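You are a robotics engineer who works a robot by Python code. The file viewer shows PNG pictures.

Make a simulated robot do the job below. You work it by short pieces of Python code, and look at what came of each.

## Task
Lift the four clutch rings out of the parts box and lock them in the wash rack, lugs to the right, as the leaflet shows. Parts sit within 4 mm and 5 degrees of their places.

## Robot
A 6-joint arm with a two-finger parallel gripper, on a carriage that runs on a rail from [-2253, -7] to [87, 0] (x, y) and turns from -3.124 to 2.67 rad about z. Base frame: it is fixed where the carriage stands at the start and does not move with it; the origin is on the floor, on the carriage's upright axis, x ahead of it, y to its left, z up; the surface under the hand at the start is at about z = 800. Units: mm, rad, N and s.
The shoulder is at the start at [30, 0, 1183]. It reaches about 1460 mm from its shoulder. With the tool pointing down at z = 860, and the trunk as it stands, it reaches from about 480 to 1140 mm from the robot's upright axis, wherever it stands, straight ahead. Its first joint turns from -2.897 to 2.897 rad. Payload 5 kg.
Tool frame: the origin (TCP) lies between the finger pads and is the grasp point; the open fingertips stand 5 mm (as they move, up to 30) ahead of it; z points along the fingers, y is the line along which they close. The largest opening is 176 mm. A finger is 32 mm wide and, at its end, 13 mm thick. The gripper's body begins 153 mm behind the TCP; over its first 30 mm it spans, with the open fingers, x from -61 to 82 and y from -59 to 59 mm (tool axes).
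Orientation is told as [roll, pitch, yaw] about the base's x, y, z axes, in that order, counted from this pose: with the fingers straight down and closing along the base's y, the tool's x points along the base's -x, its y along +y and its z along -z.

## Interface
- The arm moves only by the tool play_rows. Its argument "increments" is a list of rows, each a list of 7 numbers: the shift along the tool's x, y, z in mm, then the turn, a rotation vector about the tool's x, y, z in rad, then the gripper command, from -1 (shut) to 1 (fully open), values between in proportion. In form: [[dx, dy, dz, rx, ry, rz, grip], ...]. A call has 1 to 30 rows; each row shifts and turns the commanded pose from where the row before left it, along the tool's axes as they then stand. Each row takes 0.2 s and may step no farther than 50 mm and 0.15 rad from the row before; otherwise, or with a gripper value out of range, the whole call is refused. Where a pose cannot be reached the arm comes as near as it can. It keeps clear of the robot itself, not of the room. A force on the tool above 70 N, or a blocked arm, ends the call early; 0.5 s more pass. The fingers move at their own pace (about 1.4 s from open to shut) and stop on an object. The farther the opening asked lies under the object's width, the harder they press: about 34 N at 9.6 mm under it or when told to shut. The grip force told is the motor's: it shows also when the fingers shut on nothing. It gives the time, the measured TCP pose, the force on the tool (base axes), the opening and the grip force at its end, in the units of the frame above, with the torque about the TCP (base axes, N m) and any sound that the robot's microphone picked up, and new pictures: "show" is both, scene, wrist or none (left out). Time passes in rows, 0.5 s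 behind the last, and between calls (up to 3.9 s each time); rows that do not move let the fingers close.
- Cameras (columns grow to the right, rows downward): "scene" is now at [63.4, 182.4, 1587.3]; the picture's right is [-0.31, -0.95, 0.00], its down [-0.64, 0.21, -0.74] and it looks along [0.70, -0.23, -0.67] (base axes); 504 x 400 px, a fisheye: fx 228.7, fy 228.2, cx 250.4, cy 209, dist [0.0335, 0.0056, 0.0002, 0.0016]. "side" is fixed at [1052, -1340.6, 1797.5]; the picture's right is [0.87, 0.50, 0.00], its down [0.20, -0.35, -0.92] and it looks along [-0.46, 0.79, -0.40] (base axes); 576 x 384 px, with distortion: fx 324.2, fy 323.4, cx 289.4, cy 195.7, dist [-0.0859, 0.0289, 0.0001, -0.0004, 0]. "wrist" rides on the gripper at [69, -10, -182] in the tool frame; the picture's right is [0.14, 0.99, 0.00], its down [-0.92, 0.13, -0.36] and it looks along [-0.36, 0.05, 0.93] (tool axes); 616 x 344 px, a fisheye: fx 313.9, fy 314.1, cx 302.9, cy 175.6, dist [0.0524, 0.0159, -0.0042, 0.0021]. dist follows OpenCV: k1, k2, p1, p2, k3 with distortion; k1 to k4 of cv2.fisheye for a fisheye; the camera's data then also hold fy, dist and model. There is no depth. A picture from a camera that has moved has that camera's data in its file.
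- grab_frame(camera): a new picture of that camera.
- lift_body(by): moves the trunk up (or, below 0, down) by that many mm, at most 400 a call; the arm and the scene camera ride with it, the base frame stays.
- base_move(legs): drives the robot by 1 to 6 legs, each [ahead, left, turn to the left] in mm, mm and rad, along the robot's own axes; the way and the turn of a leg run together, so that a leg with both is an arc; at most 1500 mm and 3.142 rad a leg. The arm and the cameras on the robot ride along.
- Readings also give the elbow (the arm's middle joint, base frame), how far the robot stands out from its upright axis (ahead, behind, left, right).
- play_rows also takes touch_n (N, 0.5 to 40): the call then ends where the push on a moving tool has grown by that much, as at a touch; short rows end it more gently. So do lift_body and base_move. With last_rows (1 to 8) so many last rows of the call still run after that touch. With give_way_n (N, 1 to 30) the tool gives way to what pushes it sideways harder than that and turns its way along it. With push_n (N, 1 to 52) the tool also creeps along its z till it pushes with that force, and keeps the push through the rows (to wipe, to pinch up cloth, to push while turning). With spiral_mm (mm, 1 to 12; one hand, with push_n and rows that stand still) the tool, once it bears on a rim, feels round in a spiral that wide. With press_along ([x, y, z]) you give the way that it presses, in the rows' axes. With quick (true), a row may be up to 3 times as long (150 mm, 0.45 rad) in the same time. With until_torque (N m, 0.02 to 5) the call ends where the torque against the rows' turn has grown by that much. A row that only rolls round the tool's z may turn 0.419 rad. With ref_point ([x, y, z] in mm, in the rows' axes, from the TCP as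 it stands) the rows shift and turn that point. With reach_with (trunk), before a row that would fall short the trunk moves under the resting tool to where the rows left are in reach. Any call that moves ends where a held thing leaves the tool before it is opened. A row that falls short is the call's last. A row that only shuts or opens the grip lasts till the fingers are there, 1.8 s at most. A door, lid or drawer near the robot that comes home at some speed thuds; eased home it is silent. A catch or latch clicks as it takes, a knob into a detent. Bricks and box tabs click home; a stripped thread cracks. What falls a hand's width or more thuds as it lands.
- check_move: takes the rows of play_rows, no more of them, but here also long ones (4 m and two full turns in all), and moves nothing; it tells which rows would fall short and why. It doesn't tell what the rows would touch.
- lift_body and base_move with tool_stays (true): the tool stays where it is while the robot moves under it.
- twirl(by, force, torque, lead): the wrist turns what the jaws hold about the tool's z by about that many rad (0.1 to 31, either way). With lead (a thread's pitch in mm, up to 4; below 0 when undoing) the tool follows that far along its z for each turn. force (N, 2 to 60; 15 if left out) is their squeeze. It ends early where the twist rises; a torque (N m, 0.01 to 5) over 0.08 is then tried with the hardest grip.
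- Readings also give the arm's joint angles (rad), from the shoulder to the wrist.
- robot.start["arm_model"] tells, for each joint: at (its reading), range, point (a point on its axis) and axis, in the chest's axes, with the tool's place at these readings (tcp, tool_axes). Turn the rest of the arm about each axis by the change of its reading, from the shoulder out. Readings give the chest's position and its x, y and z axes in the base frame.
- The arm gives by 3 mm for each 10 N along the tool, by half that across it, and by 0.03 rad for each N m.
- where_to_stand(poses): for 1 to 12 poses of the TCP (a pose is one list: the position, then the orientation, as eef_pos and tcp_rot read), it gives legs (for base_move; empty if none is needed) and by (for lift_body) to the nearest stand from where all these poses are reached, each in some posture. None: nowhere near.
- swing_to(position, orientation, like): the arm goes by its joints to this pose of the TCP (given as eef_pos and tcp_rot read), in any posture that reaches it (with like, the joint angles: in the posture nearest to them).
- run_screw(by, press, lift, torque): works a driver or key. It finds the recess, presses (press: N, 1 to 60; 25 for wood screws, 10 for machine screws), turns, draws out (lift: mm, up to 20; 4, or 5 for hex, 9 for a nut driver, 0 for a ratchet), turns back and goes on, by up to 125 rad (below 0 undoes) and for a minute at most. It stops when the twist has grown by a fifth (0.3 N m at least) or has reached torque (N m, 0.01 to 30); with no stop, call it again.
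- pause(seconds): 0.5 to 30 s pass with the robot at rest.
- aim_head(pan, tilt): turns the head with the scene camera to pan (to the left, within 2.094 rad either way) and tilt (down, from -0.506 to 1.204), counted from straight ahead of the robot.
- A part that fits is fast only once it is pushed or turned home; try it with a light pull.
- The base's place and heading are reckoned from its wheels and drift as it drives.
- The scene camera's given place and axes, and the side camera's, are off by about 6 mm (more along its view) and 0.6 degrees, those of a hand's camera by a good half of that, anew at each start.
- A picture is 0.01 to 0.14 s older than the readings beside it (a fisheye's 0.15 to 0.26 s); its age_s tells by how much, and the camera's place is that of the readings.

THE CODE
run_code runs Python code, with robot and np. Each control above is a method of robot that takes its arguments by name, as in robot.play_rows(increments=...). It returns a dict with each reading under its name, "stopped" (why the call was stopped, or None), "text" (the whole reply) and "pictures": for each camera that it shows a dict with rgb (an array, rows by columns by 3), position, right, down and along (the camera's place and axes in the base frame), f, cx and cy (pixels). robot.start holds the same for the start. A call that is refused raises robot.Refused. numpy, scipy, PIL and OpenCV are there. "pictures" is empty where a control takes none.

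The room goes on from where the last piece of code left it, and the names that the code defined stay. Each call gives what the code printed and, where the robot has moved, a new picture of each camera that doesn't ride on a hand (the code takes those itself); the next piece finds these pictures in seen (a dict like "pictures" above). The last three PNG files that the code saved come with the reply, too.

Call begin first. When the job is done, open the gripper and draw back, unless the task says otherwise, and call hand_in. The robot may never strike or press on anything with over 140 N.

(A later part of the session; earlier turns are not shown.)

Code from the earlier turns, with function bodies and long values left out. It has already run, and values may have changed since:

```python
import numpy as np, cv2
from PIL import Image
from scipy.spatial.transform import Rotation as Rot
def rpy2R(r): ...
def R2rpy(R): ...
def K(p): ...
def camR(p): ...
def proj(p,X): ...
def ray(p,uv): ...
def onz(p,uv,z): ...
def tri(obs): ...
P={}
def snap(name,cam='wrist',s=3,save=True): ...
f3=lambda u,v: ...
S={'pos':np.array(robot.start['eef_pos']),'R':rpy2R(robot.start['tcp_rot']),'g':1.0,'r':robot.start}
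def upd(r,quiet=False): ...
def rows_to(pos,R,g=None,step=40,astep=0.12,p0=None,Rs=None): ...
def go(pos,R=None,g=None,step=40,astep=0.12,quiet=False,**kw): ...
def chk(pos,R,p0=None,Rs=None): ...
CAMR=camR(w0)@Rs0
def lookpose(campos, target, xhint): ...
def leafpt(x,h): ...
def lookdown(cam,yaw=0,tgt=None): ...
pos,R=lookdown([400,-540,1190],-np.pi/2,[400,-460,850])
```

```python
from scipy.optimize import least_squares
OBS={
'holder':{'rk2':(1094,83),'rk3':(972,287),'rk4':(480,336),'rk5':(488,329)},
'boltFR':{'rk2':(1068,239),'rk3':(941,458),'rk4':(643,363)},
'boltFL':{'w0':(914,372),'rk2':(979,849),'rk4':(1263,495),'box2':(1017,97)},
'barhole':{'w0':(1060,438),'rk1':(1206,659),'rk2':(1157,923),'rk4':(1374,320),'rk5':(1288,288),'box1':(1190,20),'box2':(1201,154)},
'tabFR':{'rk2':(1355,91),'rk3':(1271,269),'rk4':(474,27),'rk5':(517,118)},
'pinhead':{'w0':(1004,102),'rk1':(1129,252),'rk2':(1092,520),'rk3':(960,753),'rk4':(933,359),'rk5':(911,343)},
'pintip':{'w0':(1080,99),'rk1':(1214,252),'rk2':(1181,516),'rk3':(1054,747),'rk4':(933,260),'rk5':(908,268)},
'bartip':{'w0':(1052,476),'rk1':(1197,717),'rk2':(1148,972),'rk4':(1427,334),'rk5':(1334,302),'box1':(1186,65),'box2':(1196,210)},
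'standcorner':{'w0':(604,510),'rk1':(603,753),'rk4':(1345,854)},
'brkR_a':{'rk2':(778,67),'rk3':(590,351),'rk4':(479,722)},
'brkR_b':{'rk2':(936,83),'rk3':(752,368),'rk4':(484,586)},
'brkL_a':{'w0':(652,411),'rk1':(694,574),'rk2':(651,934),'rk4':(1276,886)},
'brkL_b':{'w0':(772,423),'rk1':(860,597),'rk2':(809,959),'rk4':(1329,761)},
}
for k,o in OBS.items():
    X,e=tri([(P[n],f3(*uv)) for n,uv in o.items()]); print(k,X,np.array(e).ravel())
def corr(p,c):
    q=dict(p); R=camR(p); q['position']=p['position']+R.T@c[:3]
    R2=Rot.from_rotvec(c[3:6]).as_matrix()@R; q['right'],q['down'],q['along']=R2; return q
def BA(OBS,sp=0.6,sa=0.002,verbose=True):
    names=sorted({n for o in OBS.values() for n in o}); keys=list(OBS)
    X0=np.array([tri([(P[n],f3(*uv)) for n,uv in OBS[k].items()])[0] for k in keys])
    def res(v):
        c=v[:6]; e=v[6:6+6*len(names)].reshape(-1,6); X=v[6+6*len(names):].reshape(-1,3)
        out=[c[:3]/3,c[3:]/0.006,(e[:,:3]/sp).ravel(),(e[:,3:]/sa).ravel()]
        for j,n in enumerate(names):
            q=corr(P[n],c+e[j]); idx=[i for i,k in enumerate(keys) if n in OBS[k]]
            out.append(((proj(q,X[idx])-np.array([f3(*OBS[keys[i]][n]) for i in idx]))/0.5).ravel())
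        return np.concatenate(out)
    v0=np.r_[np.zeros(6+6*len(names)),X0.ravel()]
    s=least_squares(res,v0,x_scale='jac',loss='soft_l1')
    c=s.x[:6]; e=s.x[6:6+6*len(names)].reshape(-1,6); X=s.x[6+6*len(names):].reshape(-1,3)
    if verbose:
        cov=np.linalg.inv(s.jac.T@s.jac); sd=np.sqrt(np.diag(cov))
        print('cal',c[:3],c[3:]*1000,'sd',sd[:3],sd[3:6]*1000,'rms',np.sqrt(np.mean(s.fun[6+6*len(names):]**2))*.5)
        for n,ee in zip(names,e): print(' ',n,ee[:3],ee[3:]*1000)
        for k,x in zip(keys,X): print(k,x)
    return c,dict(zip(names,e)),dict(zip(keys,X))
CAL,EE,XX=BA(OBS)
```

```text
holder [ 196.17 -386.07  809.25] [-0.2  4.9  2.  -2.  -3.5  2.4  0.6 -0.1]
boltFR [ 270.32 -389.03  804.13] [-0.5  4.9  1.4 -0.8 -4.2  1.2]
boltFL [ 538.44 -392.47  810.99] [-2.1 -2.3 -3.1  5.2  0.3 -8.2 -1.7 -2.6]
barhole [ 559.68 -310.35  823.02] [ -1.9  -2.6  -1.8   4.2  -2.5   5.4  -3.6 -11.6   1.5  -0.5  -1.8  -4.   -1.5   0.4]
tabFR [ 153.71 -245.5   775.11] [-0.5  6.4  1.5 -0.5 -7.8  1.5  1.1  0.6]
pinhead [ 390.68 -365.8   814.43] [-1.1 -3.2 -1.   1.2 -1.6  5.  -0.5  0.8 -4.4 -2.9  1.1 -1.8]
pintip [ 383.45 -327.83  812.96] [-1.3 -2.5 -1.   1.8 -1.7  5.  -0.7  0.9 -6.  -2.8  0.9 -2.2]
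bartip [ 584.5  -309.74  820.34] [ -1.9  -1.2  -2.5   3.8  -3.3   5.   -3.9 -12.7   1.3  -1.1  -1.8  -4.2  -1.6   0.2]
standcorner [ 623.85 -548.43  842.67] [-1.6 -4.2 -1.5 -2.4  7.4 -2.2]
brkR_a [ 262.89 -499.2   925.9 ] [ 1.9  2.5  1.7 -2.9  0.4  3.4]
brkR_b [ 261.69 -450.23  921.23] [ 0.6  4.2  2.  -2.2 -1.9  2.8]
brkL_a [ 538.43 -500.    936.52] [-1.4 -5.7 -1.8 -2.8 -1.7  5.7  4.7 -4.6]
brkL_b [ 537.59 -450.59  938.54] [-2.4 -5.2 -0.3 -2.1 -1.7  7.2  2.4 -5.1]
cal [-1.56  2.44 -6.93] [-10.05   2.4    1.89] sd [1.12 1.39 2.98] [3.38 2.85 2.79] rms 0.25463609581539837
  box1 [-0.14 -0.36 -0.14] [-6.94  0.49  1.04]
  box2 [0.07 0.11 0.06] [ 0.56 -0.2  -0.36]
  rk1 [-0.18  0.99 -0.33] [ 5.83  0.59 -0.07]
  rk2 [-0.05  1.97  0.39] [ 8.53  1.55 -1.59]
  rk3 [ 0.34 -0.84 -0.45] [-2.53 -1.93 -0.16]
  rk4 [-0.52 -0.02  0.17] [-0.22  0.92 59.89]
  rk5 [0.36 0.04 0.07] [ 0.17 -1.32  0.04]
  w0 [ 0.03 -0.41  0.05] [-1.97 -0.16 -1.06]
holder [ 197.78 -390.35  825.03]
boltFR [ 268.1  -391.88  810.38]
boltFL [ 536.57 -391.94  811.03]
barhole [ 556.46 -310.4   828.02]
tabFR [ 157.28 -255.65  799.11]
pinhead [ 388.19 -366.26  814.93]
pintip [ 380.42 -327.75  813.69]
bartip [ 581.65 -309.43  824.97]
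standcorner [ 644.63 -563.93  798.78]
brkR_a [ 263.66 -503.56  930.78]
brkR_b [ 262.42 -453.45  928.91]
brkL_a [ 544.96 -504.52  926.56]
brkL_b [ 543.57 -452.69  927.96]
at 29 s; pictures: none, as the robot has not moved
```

```python
def rest(t=0.8,quiet=True): return upd(robot.pause(seconds=t),quiet)
def snap(name,cam='wrist',s=3,save=True,wait=0.8):
    if wait: rest(wait)
    r=robot.grab_frame(camera=cam); p=r['pictures'][cam]; P[name]=p
    p['eef']=S['pos'].copy(); p['R']=S['R'].copy(); p['open']=S['r']['opening']; p['q']=S['r']['joint angles']
    if save:
        im=Image.fromarray(p['rgb']); im.resize((im.width*s,im.height*s),Image.LANCZOS).save(f'{name}.png')
    return p
def show(*names,s=3):
    for n in names:
        im=Image.fromarray(P[n]['rgb']); im.resize((im.width*s,im.height*s),Image.LANCZOS).save(f'{n}.png')
for i in range(3): rest(0.5,False)
p=snap('a1'); print(p['R'].T@(p['position']-p['eef']), camR(p)@p['R'])
pos,R=lookdown([400,-330,1190],-np.pi/2,[400,-430,850]); print(pos,R2rpy(R)); go(pos,R)
for i in range(3): rest(0.5,False)
p=snap('a2'); print(p['R'].T@(p['position']-p['eef']), camR(p)@p['R'])
pos,R=lookdown([300,-400,1190],0);print(pos,R2rpy(R)); go(pos,R)
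for i in range(3): rest(0.5,False)
p=snap('a3'); print(p['R'].T@(p['position']-p['eef']), camR(p)@p['R'])
```

```text
t 29.3 pos [400.2, -490.9, 998.6] rot [-0.05, 0.597, -1.565] F [0.0, -0.2, -0.1] T [-0.01, 0.0, -0.01] open 176.0 gf 0.1 stop None
    {'mean force': [0.03, 0.13, -0.03], 'joint angles': [1.051, 0.744, 0.0, 1.782, 0.253, 1.185, 0.333]}
t 29.8 pos [400.2, -490.8, 998.6] rot [-0.05, 0.597, -1.565] F [-0.1, -0.5, 0.1] T [0.02, -0.01, 0.0] open 176.0 gf 0.2 stop None
    {'mean force': [0.0, 0.22, 0.24], 'joint angles': [1.051, 0.744, 0.0, 1.782, 0.253, 1.185, 0.333]}
t 30.3 pos [400.2, -490.8, 998.6] rot [-0.05, 0.597, -1.565] F [0.2, 0.0, 0.2] T [0.0, 0.01, 0.01] open 176.0 gf 0.0 stop None
    {'mean force': [0.0, -0.15, -0.24], 'joint angles': [1.051, 0.744, 0.0, 1.782, 0.253, 1.185, 0.333]}
[  68.6    -8.42 -182.92] [[ 0.14  0.99 -0.  ]
 [-0.92  0.13 -0.36]
 [-0.36  0.05  0.93]]
[ 399.69 -382.17 1001.18] [-0.05  0.08 -1.57]
t 32.6 pos [397.6, -385.2, 1003.0] rot [-0.051, 0.077, -1.569] F [-0.2, 0.1, 0.3] T [0.07, 0.05, 0.0] open 176.0 gf 0.0 stop None
    {'joint angles': [0.817, 0.459, 0.0, 2.26, 0.033, 0.513, 0.721], "joints allow a turn about the tool's z of": [2.269, -3.665]}
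t 33.1 pos [397.8, -385.1, 1002.8] rot [-0.054, 0.087, -1.568] F [0.7, -0.7, 1.1] T [0.0, 0.02, -0.01] open 176.0 gf 0.0 stop None
    {'mean force': [-0.19, -0.1, -0.06], 'joint angles': [0.82, 0.463, 0.0, 2.255, 0.04, 0.524, 0.71]}
t 33.6 pos [397.8, -385.2, 1002.8] rot [-0.054, 0.089, -1.568] F [0.6, -0.1, 0.2] T [-0.01, 0.02, 0.03] open 176.0 gf 0.0 stop None
    {'mean force': [-0.52, 0.09, 0.17], 'joint angles': [0.82, 0.463, 0.0, 2.253, 0.042, 0.525, 0.709]}
t 34.1 pos [397.8, -385.1, 1002.8] rot [-0.054, 0.089, -1.568] F [-0.3, -0.3, 0.0] T [0.0, -0.04, -0.02] open 176.0 gf 0.0 stop None
    {'mean force': [-0.27, -0.15, 0.08], 'joint angles': [0.82, 0.463, 0.0, 2.253, 0.042, 0.525, 0.709]}
[  71.04   -9.29 -183.88] [[ 0.14  0.99 -0.  ]
 [-0.92  0.13 -0.36]
 [-0.36  0.05  0.93]]
[ 296.77 -400.31  994.13] [-0.05  0.37 -0.  ]
t 38.3 pos [299.4, -399.7, 993.6] rot [-0.055, 0.368, 0.003] F [0.4, -0.3, 1.5] T [0.02, 0.06, 0.01] open 176.0 gf 0.0 stop None
    {'joint angles': [0.775, 0.492, 0.0, 2.314, -0.518, 0.63, -0.321], "joints allow a turn about the tool's z of": [3.316, -2.618]}
t 38.8 pos [299.4, -399.8, 993.5] rot [-0.055, 0.37, 0.001] F [-0.3, 0.9, 0.0] T [0.01, -0.03, 0.03] open 176.0 gf 0.0 stop None
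    {'mean force': [0.09, 0.09, 0.31], 'joint angles': [0.775, 0.494, 0.0, 2.313, -0.518, 0.632, -0.319]}
t 39.3 pos [299.5, -399.9, 993.5] rot [-0.055, 0.37, 0.001] F [0.7, 0.0, 0.1] T [0.0, -0.02, 0.01] open 176.0 gf 0.0 stop None
    {'mean force': [-0.02, -0.43, -0.06], 'joint angles': [0.775, 0.494, 0.0, 2.313, -0.518, 0.632, -0.319]}
t 39.8 pos [299.5, -399.9, 993.5] rot [-0.055, 0.37, 0.001] F [0.9, 0.2, 0.2] T [0.0, 0.0, 0.0] open 176.0 gf 0.0 stop None
    {'mean force': [-0.07, -0.12, -0.18], 'joint angles': [0.775, 0.494, 0.0, 2.313, -0.518, 0.632, -0.319]}
[  68.8    -8.61 -183.56] [[ 0.14  0.99 -0.  ]
 [-0.92  0.13 -0.36]
 [-0.36  0.05  0.93]]
at 41 s; pictures: scene, side, a1.png, a2.png, a3.png
```

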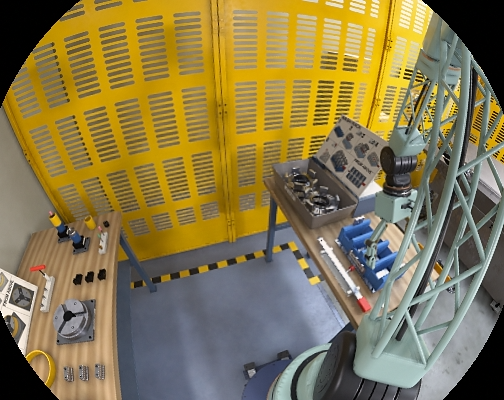

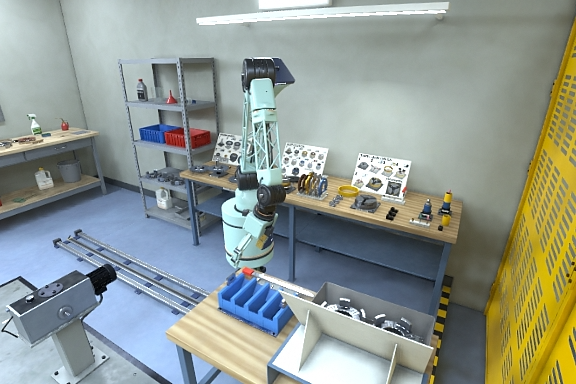

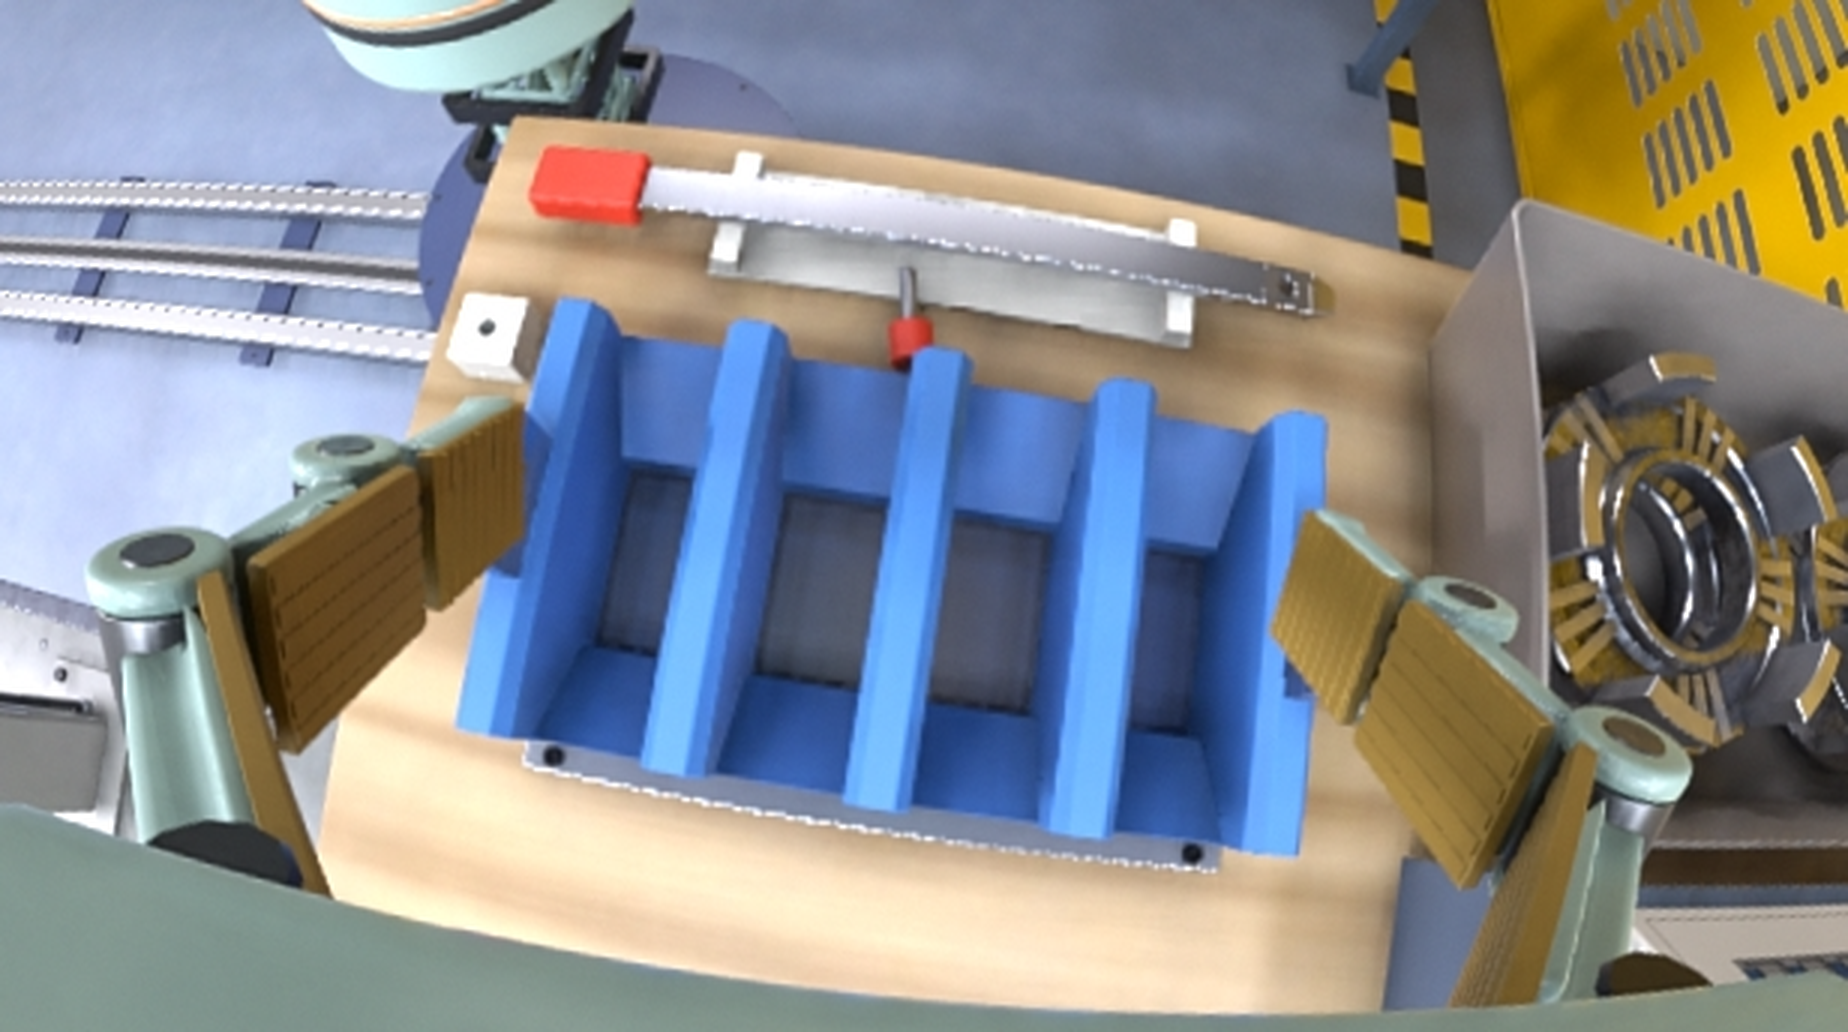

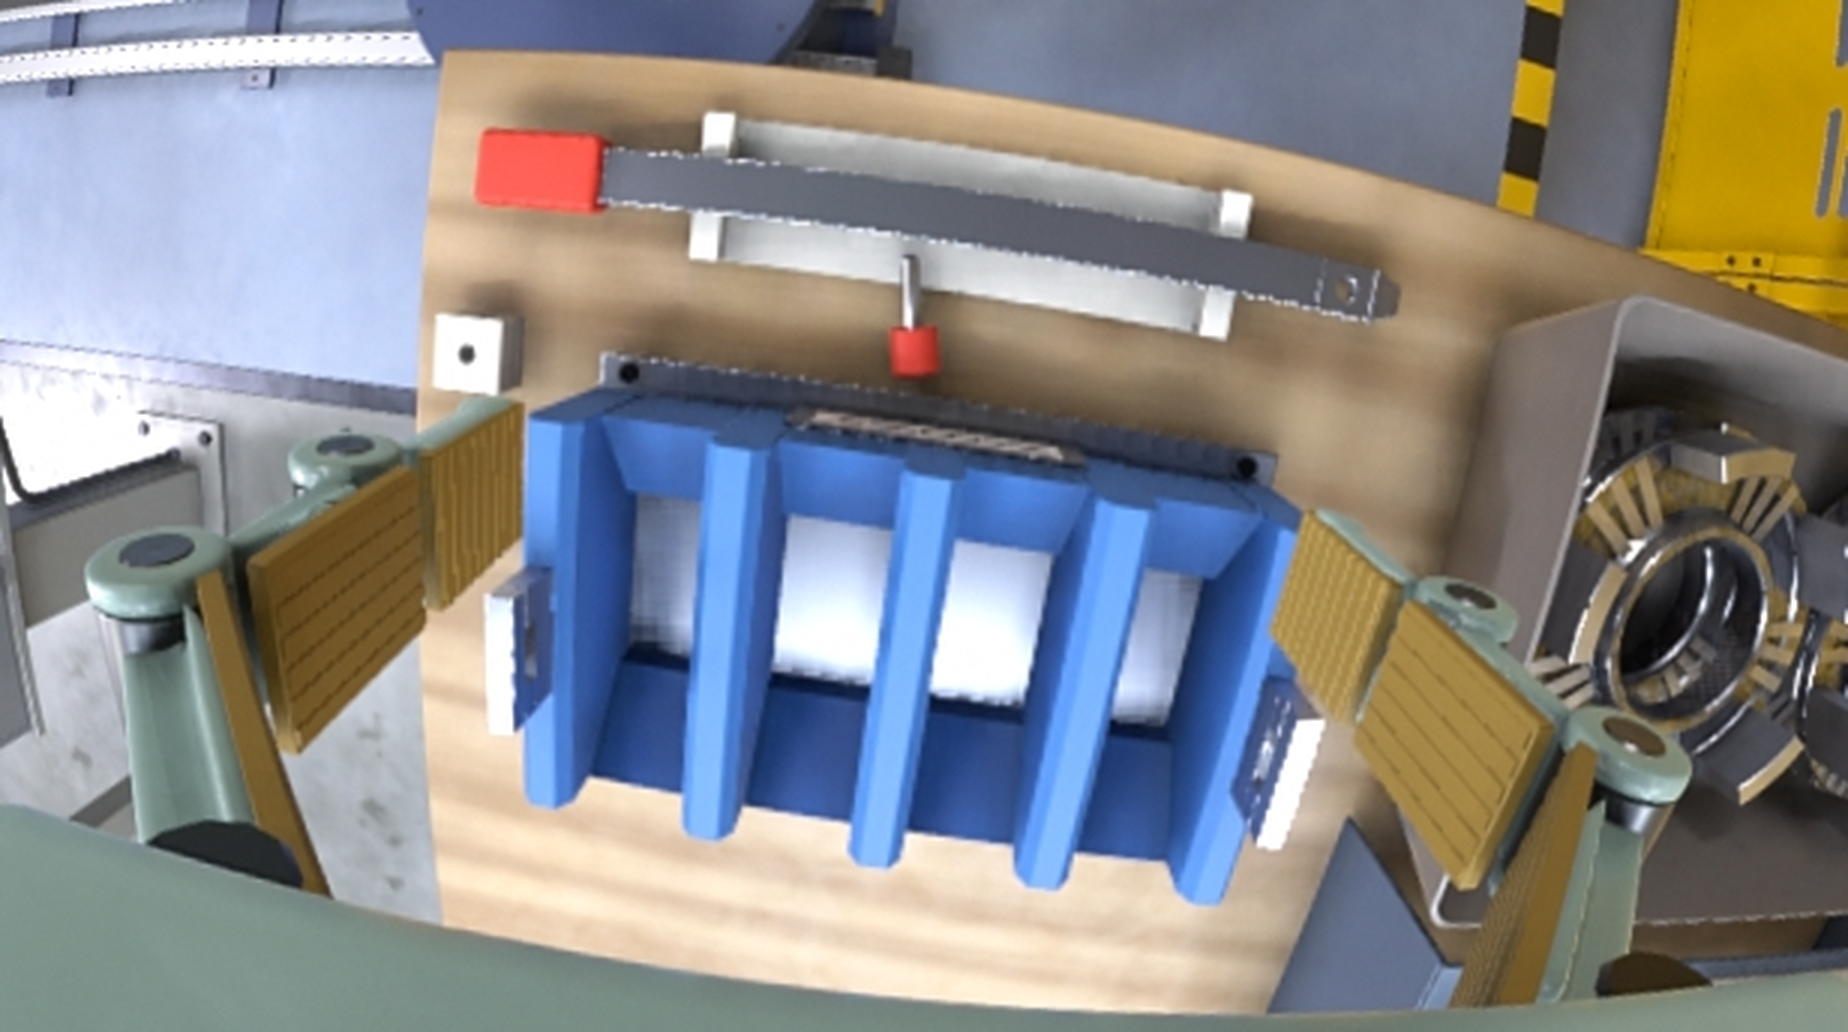

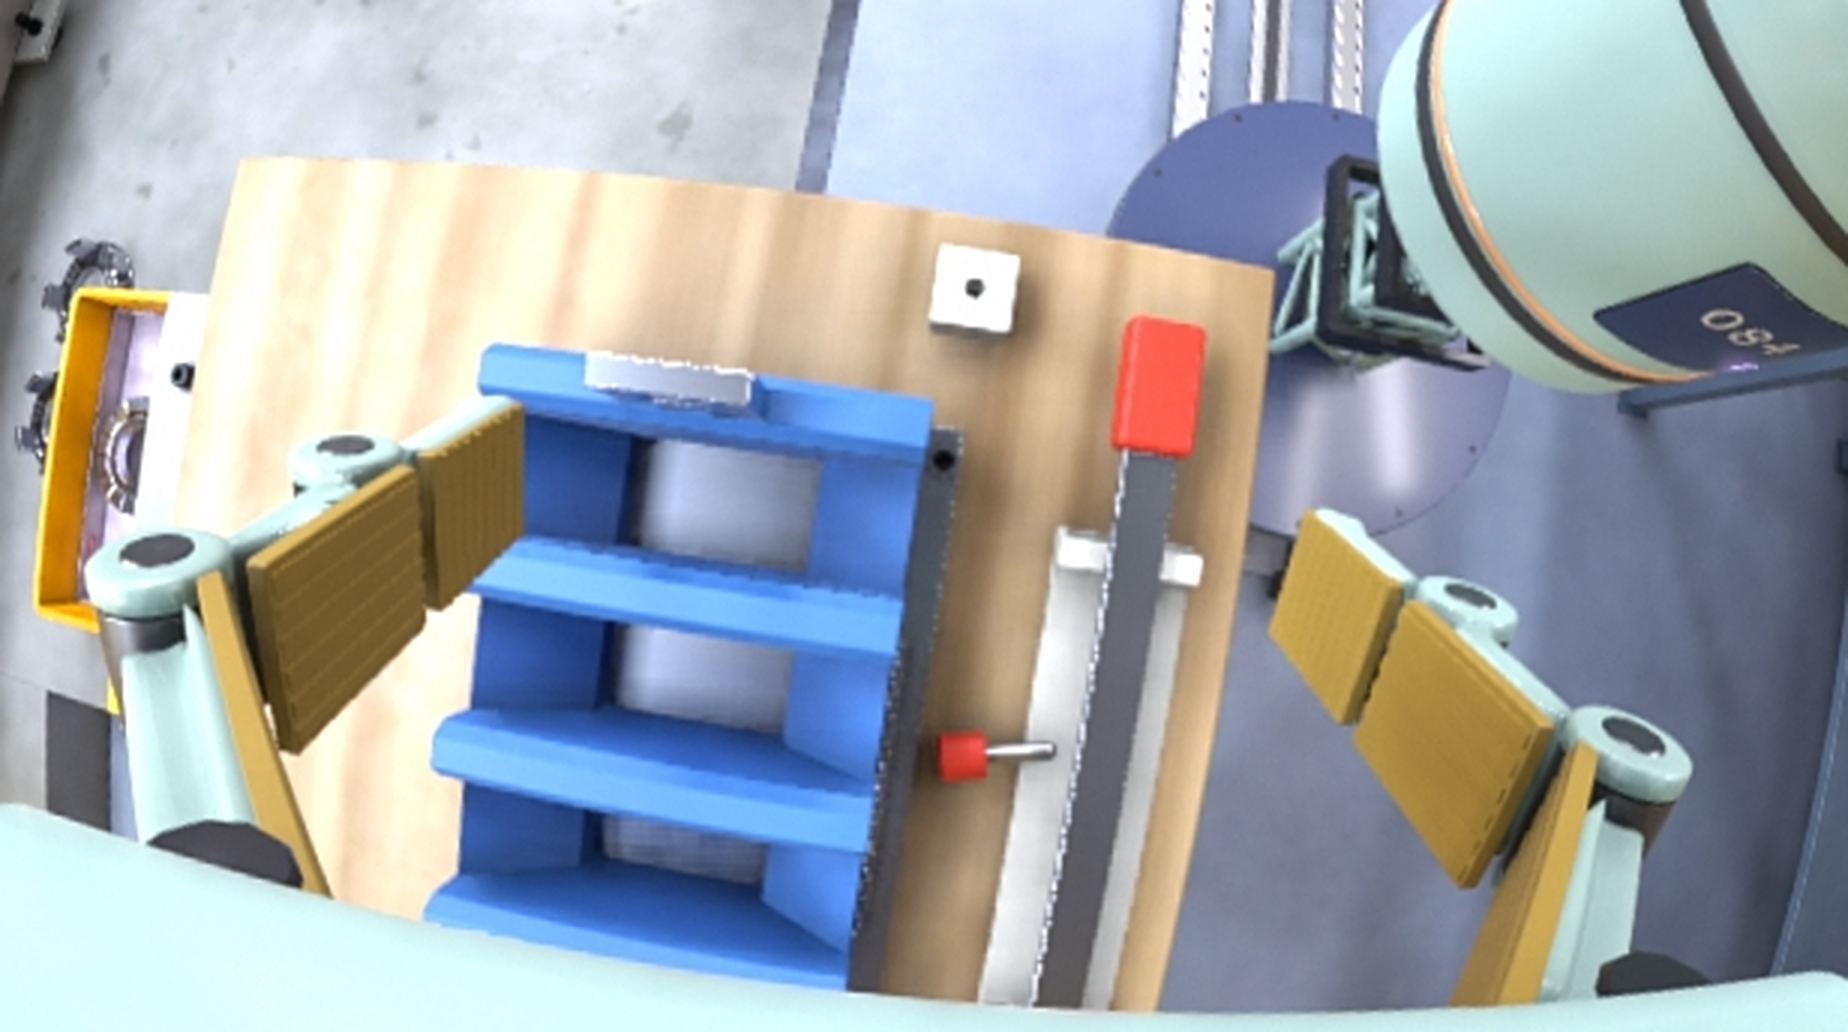

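```python
LOG=[]
_play=robot.play_rows
C={'pos':S['pos'].copy(),'R':S['R'].copy()}
def play(rows,quiet=False,**kw):
    r=robot.play_rows(increments=[[float(x) for x in w] for w in rows],**kw); upd(r,quiet); S['g']=rows[-1][6]
    if r['stopped'] or any(k in kw for k in('push_n','give_way_n','spiral_mm')):
        C['pos']=S['pos'].copy(); C['R']=S['R'].copy()
    else:
        for w in rows:
            C['pos']=C['pos']+C['R']@np.array(w[:3]); C['R']=C['R']@Rot.from_rotvec(w[3:6]).as_matrix()
    return r
def go(pos,R=None,g=None,step=40,astep=0.12,quiet=False,**kw):
    R=C['R'] if R is None else R
    if g is not None: S['g']=g
    rows=rows_to(pos,R,None,step,astep,C['pos'],C['R'])
    for i in range(0,len(rows),30):
        r=play(rows[i:i+30],quiet or i+30<len(rows),**kw)
        if r['stopped']: 
            print('STOPPED',r['stopped']); break
    return r
def camtcp(p):
    R=camR(p).T@CAMR; return p['position']-R@np.array([69,-10,-182.]),R
def cmp(p):
    t,R=camtcp(p); print('cmd',C['pos'],'eef-cmd',p['eef']-C['pos'],'cam-cmd',t-C['pos'],'rot eef',Rot.from_matrix(p['R']@C['R'].T).as_rotvec()*1000,'rot cam',Rot.from_matrix(R@C['R'].T).as_rotvec()*1000)
cmp(P['a3'])
pos,R=lookdown([400,-440,1200],0); go(pos,R,quiet=True); cmp(snap('a4',wait=1.2))
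pos,R=lookdown([520,-440,1200],0); go(pos,R,quiet=True); cmp(snap('a5',wait=1.2))
pos,R=lookdown([400,-400,1200],np.pi/2); go(pos,R,quiet=True); cmp(snap('a6',wait=1.2))
```

```text
cmd [ 299.5 -399.9  993.5] eef-cmd [0. 0. 0.] cam-cmd [0.77 1.64 1.32] rot eef [0. 0. 0.] rot cam [ 0.82 -0.28  2.06]
cmd [ 396.77 -440.31 1004.13] eef-cmd [1.23 0.61 2.07] cam-cmd [1.51 0.92 1.09] rot eef [-3.58 -0.84  2.38] rot cam [-2.67 -0.23  3.66]
cmd [ 516.77 -440.31 1004.13] eef-cmd [-5.37  0.71  1.37] cam-cmd [-2.8   2.8   2.89] rot eef [-1.71 -2.84  0.66] rot cam [-6.87 -1.24  2.25]
cmd [ 400.31 -403.23 1004.13] eef-cmd [-0.41  1.73  3.07] cam-cmd [-0.93  1.19  3.19] rot eef [-5.16  2.02 -0.58] rot cam [-4.5  -0.56  5.19]
at 50 s; pictures: scene, side, a4.png, a5.png, a6.png
```

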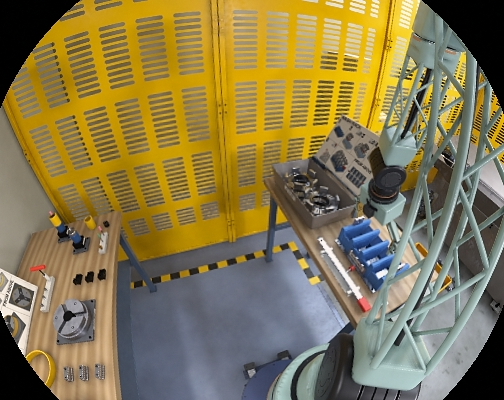

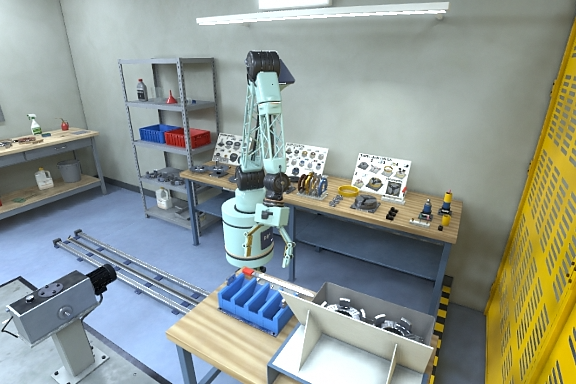

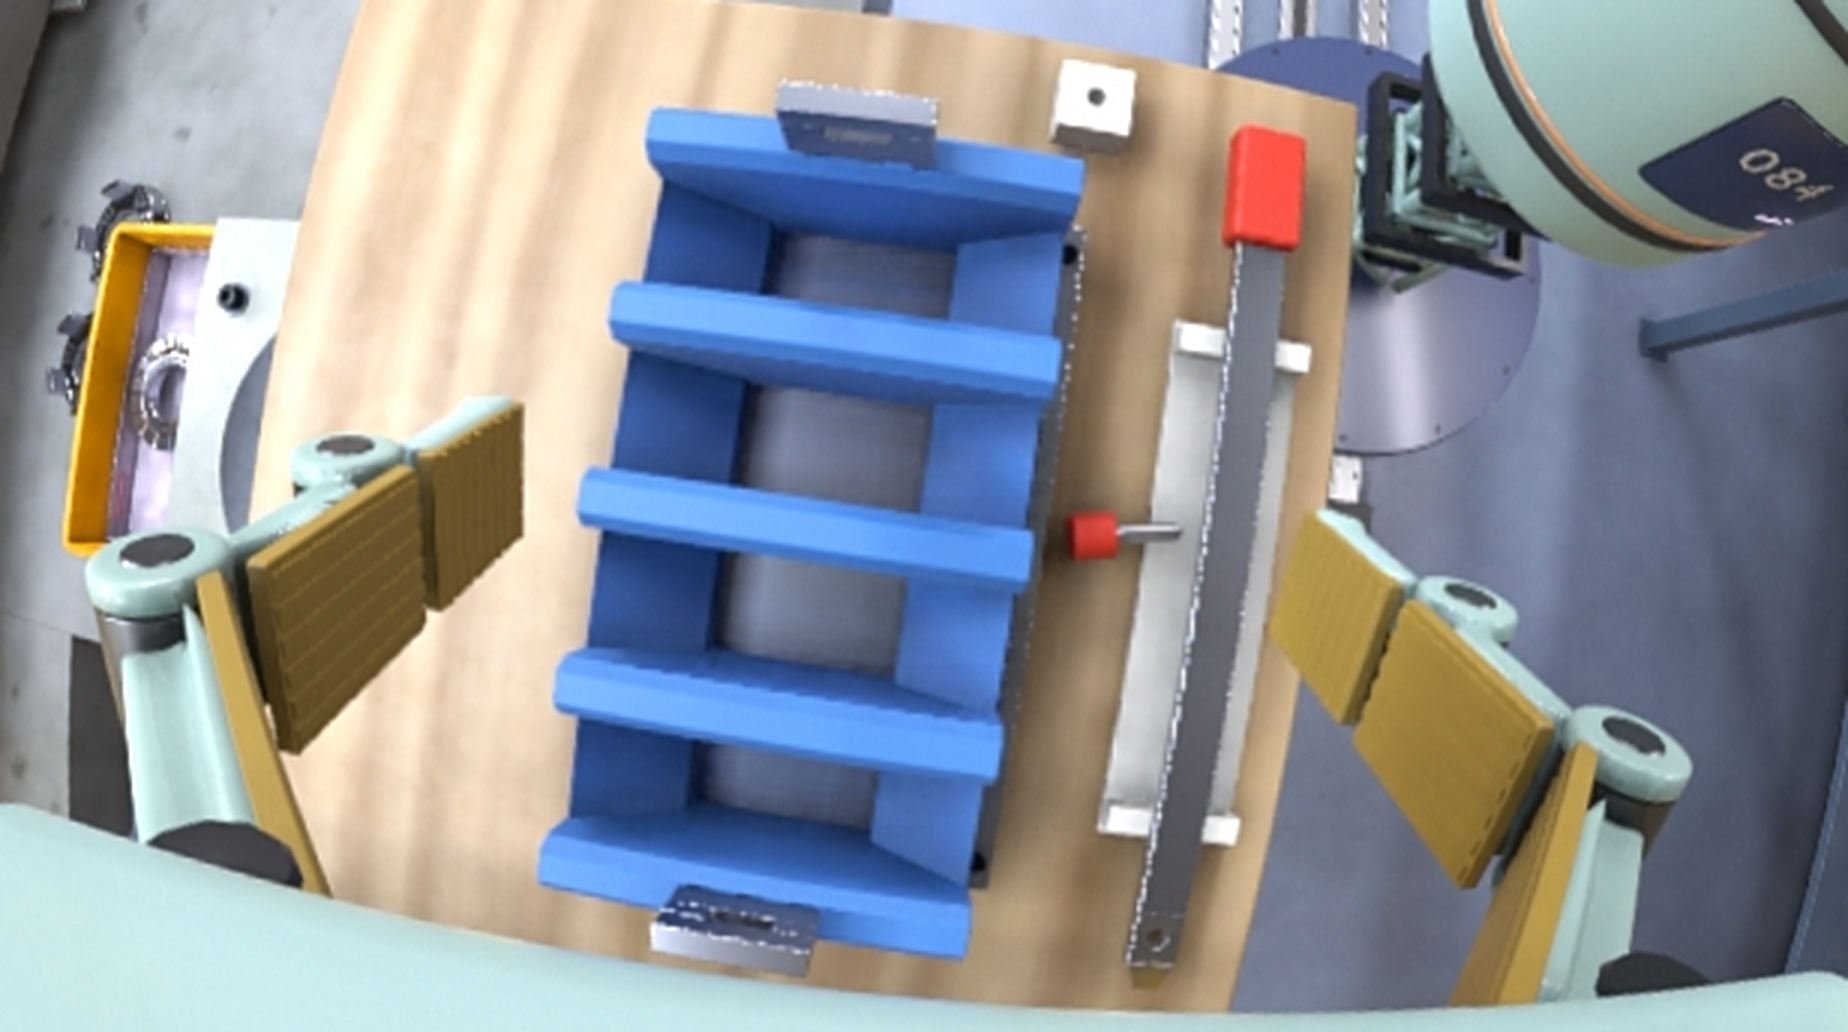

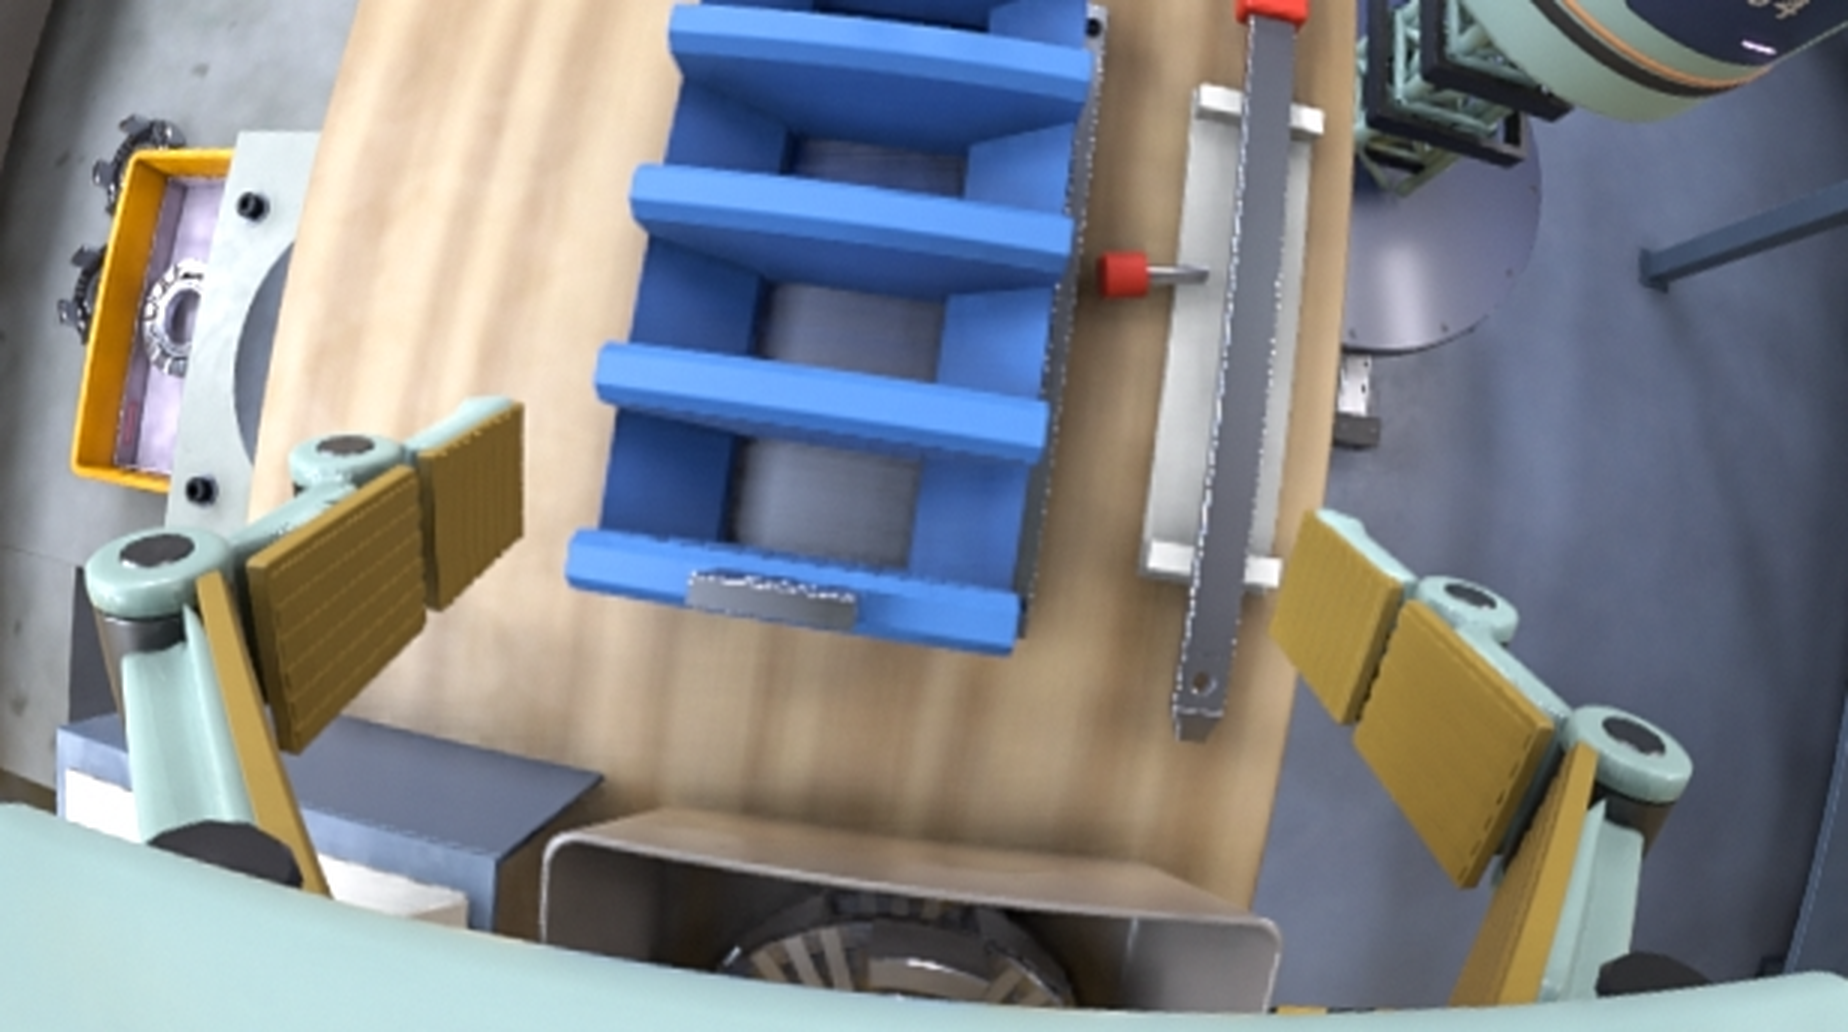

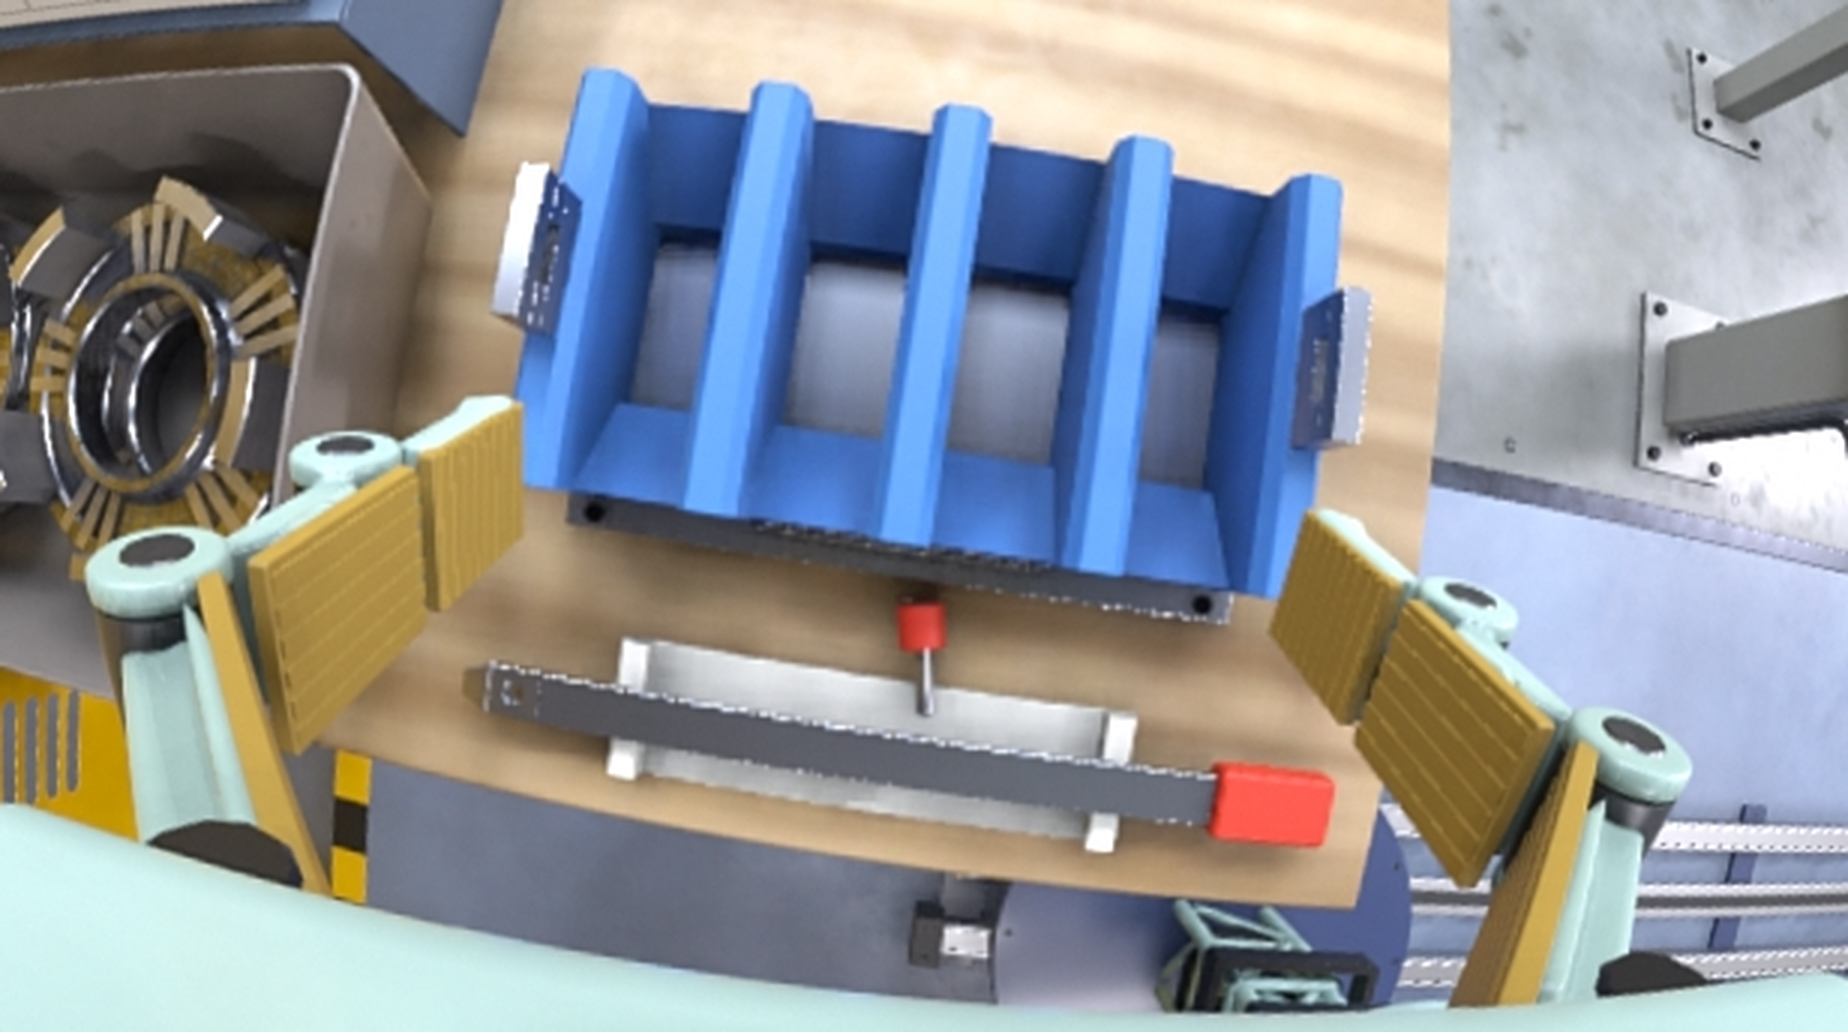

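```python
OBS={
'holder':{'a1':(487,327),'a2':(466,354),'a3':(974,287),'a4':(1096,97)},
'boltFR':{'a2':(629,372),'a3':(944,459),'a4':(1070,254),'a5':(1095,27),'a6':(1202,604)},
'boltFL':{'w0':(914,372),'a2':(1246,467),'a4':(977,861),'a6':(594,512)},
'barhole':{'w0':(1060,438),'a1':(1289,287),'a2':(1346,289),'a4':(1156,937),'a5':(1203,683),'a6':(512,692)},
'tabFR':{'a1':(514,116),'a2':(443,51),'a3':(1274,270),'a4':(1357,104),'a6':(1356,907)},
'pinhead':{'w0':(1004,102),'a2':(914,351),'a3':(962,756),'a4':(1092,536),'a5':(1122,274),'a6':(922,625)},
'pintip':{'w0':(1080,99),'a1':(907,267),'a2':(908,255),'a3':(1056,749),'a4':(1181,531),'a5':(1208,274),'a6':(927,716)},
'bartip':{'w0':(1052,476),'a1':(1335,300),'a2':(1398,300),'a4':(1146,986),'a5':(1191,740),'a6':(464,683)},
'standcorner':{'w0':(604,510),'a5':(604,776),'a2':(1349,818),'a6':(463,136)},
'brkR_a':{'a4':(780,82),'a3':(588,352),'a2':(489,733),'a6':(1370,289)},
'brkR_b':{'a4':(938,99),'a3':(753,370),'a2':(487,594),'a6':(1360,443)},
'brkL_a':{'w0':(652,411),'a5':(689,604),'a4':(651,949),'a2':(1281,849),'a6':(522,163)},
'brkL_b':{'w0':(772,423),'a5':(855,627),'a4':(808,975),'a2':(1325,720),'a6':(492,311)},
'floorbolt':{'a3':(182,375),'a4':(233,297),'a5':(251,205),'w0':(209,257)},
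'railblock':{'w0':(1301,148),'a5':(1358,431),'a6':(925,937)},
'hdlmid':{'a1':(589,185),'a2':(540,170),'a3':(1158,386),'a4':(1265,188),'a6':(1272,804)},
}
CAL,EE,XX=BA(OBS,sp=1.2,sa=0.003)
AM=robot.start['arm_model']
def FK(q,chest=None):
    T=np.eye(4)
    for i in range(7):
        ax=np.array(AM['axis'][i]); 
        if np.linalg.norm(ax)<.5: continue
        ax=ax/np.linalg.norm(ax); R=Rot.from_rotvec(ax*(q[i]-AM['at'][i])).as_matrix(); pt=np.array(AM['point'][i])
        Ti=np.eye(4); Ti[:3,:3]=R; Ti[:3,3]=pt-R@pt; T=T@Ti
    ch=np.array([0,0,1182.6]) if chest is None else np.array(chest)
    return T[:3,:3]@np.array(AM['tcp'])+T[:3,3]+ch, T[:3,:3]@np.array(AM['tool_axes']).T
for n in ['a1','a2','a3','a4','a5','a6']:
    p=P[n]; t,R=camtcp(corr(p,EE[n])); t0,R0_=camtcp(p); f,Rf=FK(p['q'])
    rv=lambda A:Rot.from_matrix(A@R.T).as_rotvec()*1000
    print(n,'cam',t0-t,rv(R0_),'eef',p['eef']-t,rv(p['R']),'fk',f-t,rv(Rf))
print(S['r']['text'])
```

```text
cal [-0.37 -1.06 -2.35] [-2.54  1.04 -0.51] sd [0.87 0.9  2.9 ] [2.13 2.07 4.37] rms 7.318045175433711
  a1 [-0.08  0.64  0.27] [ 1.52  0.73 -0.73]
  a2 [ 0.25 -0.48  1.03] [-1.58 -0.92 -0.34]
  a3 [ 0.15  0.12 -0.33] [-0.71  0.41  1.17]
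  a4 [ 0.78  0.18 -1.25] [1.15 2.17 0.65]
  a5 [-0.14 -0.66 -0.57] [ 1.26 -1.1   2.27]
  a6 [-0.33  0.19  0.41] [-0.31 -0.11 -0.25]
  w0 [-0.65 -0.19 -0.02] [-2.2  -0.6  -3.89]
holder [ 198.76 -388.05  818.68]
boltFR [ 268.92 -389.51  802.97]
boltFL [ 539.04 -389.82  803.1 ]
barhole [ 559.63 -307.51  820.62]
tabFR [ 159.2  -254.37  794.23]
pinhead [ 389.74 -363.84  806.28]
pintip [ 381.71 -325.11  805.5 ]
bartip [ 584.7  -306.79  817.94]
standcorner [ 646.52 -561.35  795.2 ]
brkR_a [ 261.79 -503.68  919.74]
brkR_b [ 260.24 -452.13  917.57]
brkL_a [ 546.43 -503.22  920.49]
brkL_b [ 545.44 -451.17  920.75]
floorbolt [  245.66 -1296.62   255.63]
railblock [306.96  94.35  88.91]
hdlmid [ 225.79 -307.64  816.85]
a1 cam [0.07 0.87 0.48] [ 1.61 -0.64  0.6 ] eef [-1.78  1.35 -0.08] [-0.03  1.82 -5.05] fk [-2.16  1.2  -1.46] [ 1.36  2.4  -3.61]
a2 cam [-0.31 -0.53  1.22] [-1.7   0.74  0.13] eef [-1.36 -2.24 -0.86] [-0.75  1.58 -1.21] fk [-0.78 -1.71 -1.22] [-2.78 -0.54 -2.05]
a3 cam [ 0.02 -0.06 -0.34] [ 0.51 -0.65 -1.17] eef [-0.74 -1.7  -1.66] [-0.32 -0.37 -3.23] fk [-1.7  -1.35 -1.42] [-0.66  0.32 -4.65]
a4 cam [-0.35 -0.42 -1.24] [ 1.98  1.46 -0.65] eef [-0.62 -0.73 -0.27] [ 1.07  0.85 -1.93] fk [-1.53 -1.87 -1.33] [ 0.5   0.53 -4.73]
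a5 cam [ 0.43 -0.01 -0.57] [-1.27  1.06 -2.28] eef [-2.15 -2.1  -2.08] [ 3.89 -0.53 -3.86] fk [-1.28 -1.45 -1.88] [ 1.54  0.87 -4.03]
a6 cam [-0.28 -0.17  0.41] [ 0.32 -0.06  0.25] eef [0.23 0.37 0.28] [-0.34  2.5  -5.52] fk [-0.22 -2.47 -0.58] [-0.76 -0.62 -1.94]
t: 49.5
eef_pos: [399.9, -401.5, 1007.2]
tcp_rot: [-0.052, 0.373, 1.571]
wrist_force: [0.0, -0.7, -0.1]
mean force: [0.03, -0.02, 0.0]
ft_torque: [-0.02, -0.01, -0.02]
opening: 176.0
gripper_force: 0.0
joint angles: [0.679, 0.403, 0.0, 2.501, -1.754, 0.255, -0.539]
elbow: [261.6, -186.7, 1761.2]
trunk travel left (down, up): [-150.0, 200.0]
robot x, y, heading: [-1.8, 3.7, -0.001]
stands out: [514.0, 2484.0, 353.0, 422.0]
chest position: [-0.2, 1.0, 1182.2]
chest axes: [[1.0, 0.0, 0.0], [0.0, 1.0, 0.0], [0.0, 0.0, 1.0]]
head pan, tilt: [-0.319, 0.735]
at 50 s; pictures: none, as the robot has not moved
```

```python
OBS['railblock'].pop('a6')
CAL,EE,XX=BA(OBS,sp=1.2,sa=0.003)
def grip(g,quiet=False,n=1):
    return play([[0,0,0,0,0,0,g]]*n,quiet)
def gw(w): return float(np.clip(w/88-1,-1,1))
pos,R=lookdown([400,-440,1260],0); go(pos,R,quiet=True)
ims=[]
for w in [176,150,120,80,30,0]:
    grip(gw(w),True); p=snap(f'g{w}',save=False,wait=0.6); print(w,p['open'],p['eef']); ims.append(p['rgb'])
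grip(1,True)
for j in range(3):
    im=Image.fromarray(np.vstack([a[100:] for a in ims[2*j:2*j+2]])); im.resize((im.width*3,im.height*3),Image.LANCZOS).save(f'g{j}.png')
```

```text
cal [-0.84 -0.73 -2.31] [-3.34 -0.05 -0.35] sd [0.92 0.93 2.93] [2.23 2.15 4.43] rms 7.360539413135598
  a1 [-0.06  0.6   0.29] [ 1.36  0.92 -1.03]
  a2 [ 0.38 -0.47  1.  ] [-1.31 -0.66 -0.11]
  a3 [ 0.13  0.1  -0.27] [-0.39  0.44  1.2 ]
  a4 [ 0.96  0.12 -1.27] [1.4  2.51 0.68]
  a5 [-0.26 -0.71 -0.53] [ 1.16 -1.69  2.32]
  a6 [-0.31  0.39  0.31] [-1.12 -0.16 -0.08]
  w0 [-0.96 -0.2  -0.03] [-2.02 -1.04 -4.77]
holder [ 199.05 -388.17  819.27]
boltFR [ 269.14 -389.6   803.73]
boltFL [ 538.96 -389.83  803.37]
barhole [ 559.5  -307.57  820.95]
tabFR [ 159.59 -254.75  795.06]
pinhead [ 389.74 -363.91  806.77]
pintip [ 381.7  -325.24  806.04]
bartip [ 584.54 -306.85  818.24]
standcorner [ 645.99 -560.85  796.21]
brkR_a [ 262.07 -503.63  920.18]
brkR_b [ 260.52 -452.15  918.05]
brkL_a [ 546.4  -503.15  920.74]
brkL_b [ 545.43 -451.2   920.95]
floorbolt [  245.82 -1293.37   257.44]
railblock [307.86  91.56 101.96]
hdlmid [ 226.04 -307.89  817.54]
176 176.0 [ 396.1 -440.4 1063.1]
150 149.8 [ 396.1 -440.4 1063.1]
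120 119.9 [ 396.1 -440.4 1063.1]
80 80.2 [ 396.1 -440.4 1063.1]
30 30.1 [ 396.1 -440.4 1063.1]
0 0.0 [ 396.1 -440.4 1063.1]
at 63 s; pictures: scene, side, g0.png, g1.png, g2.png
```

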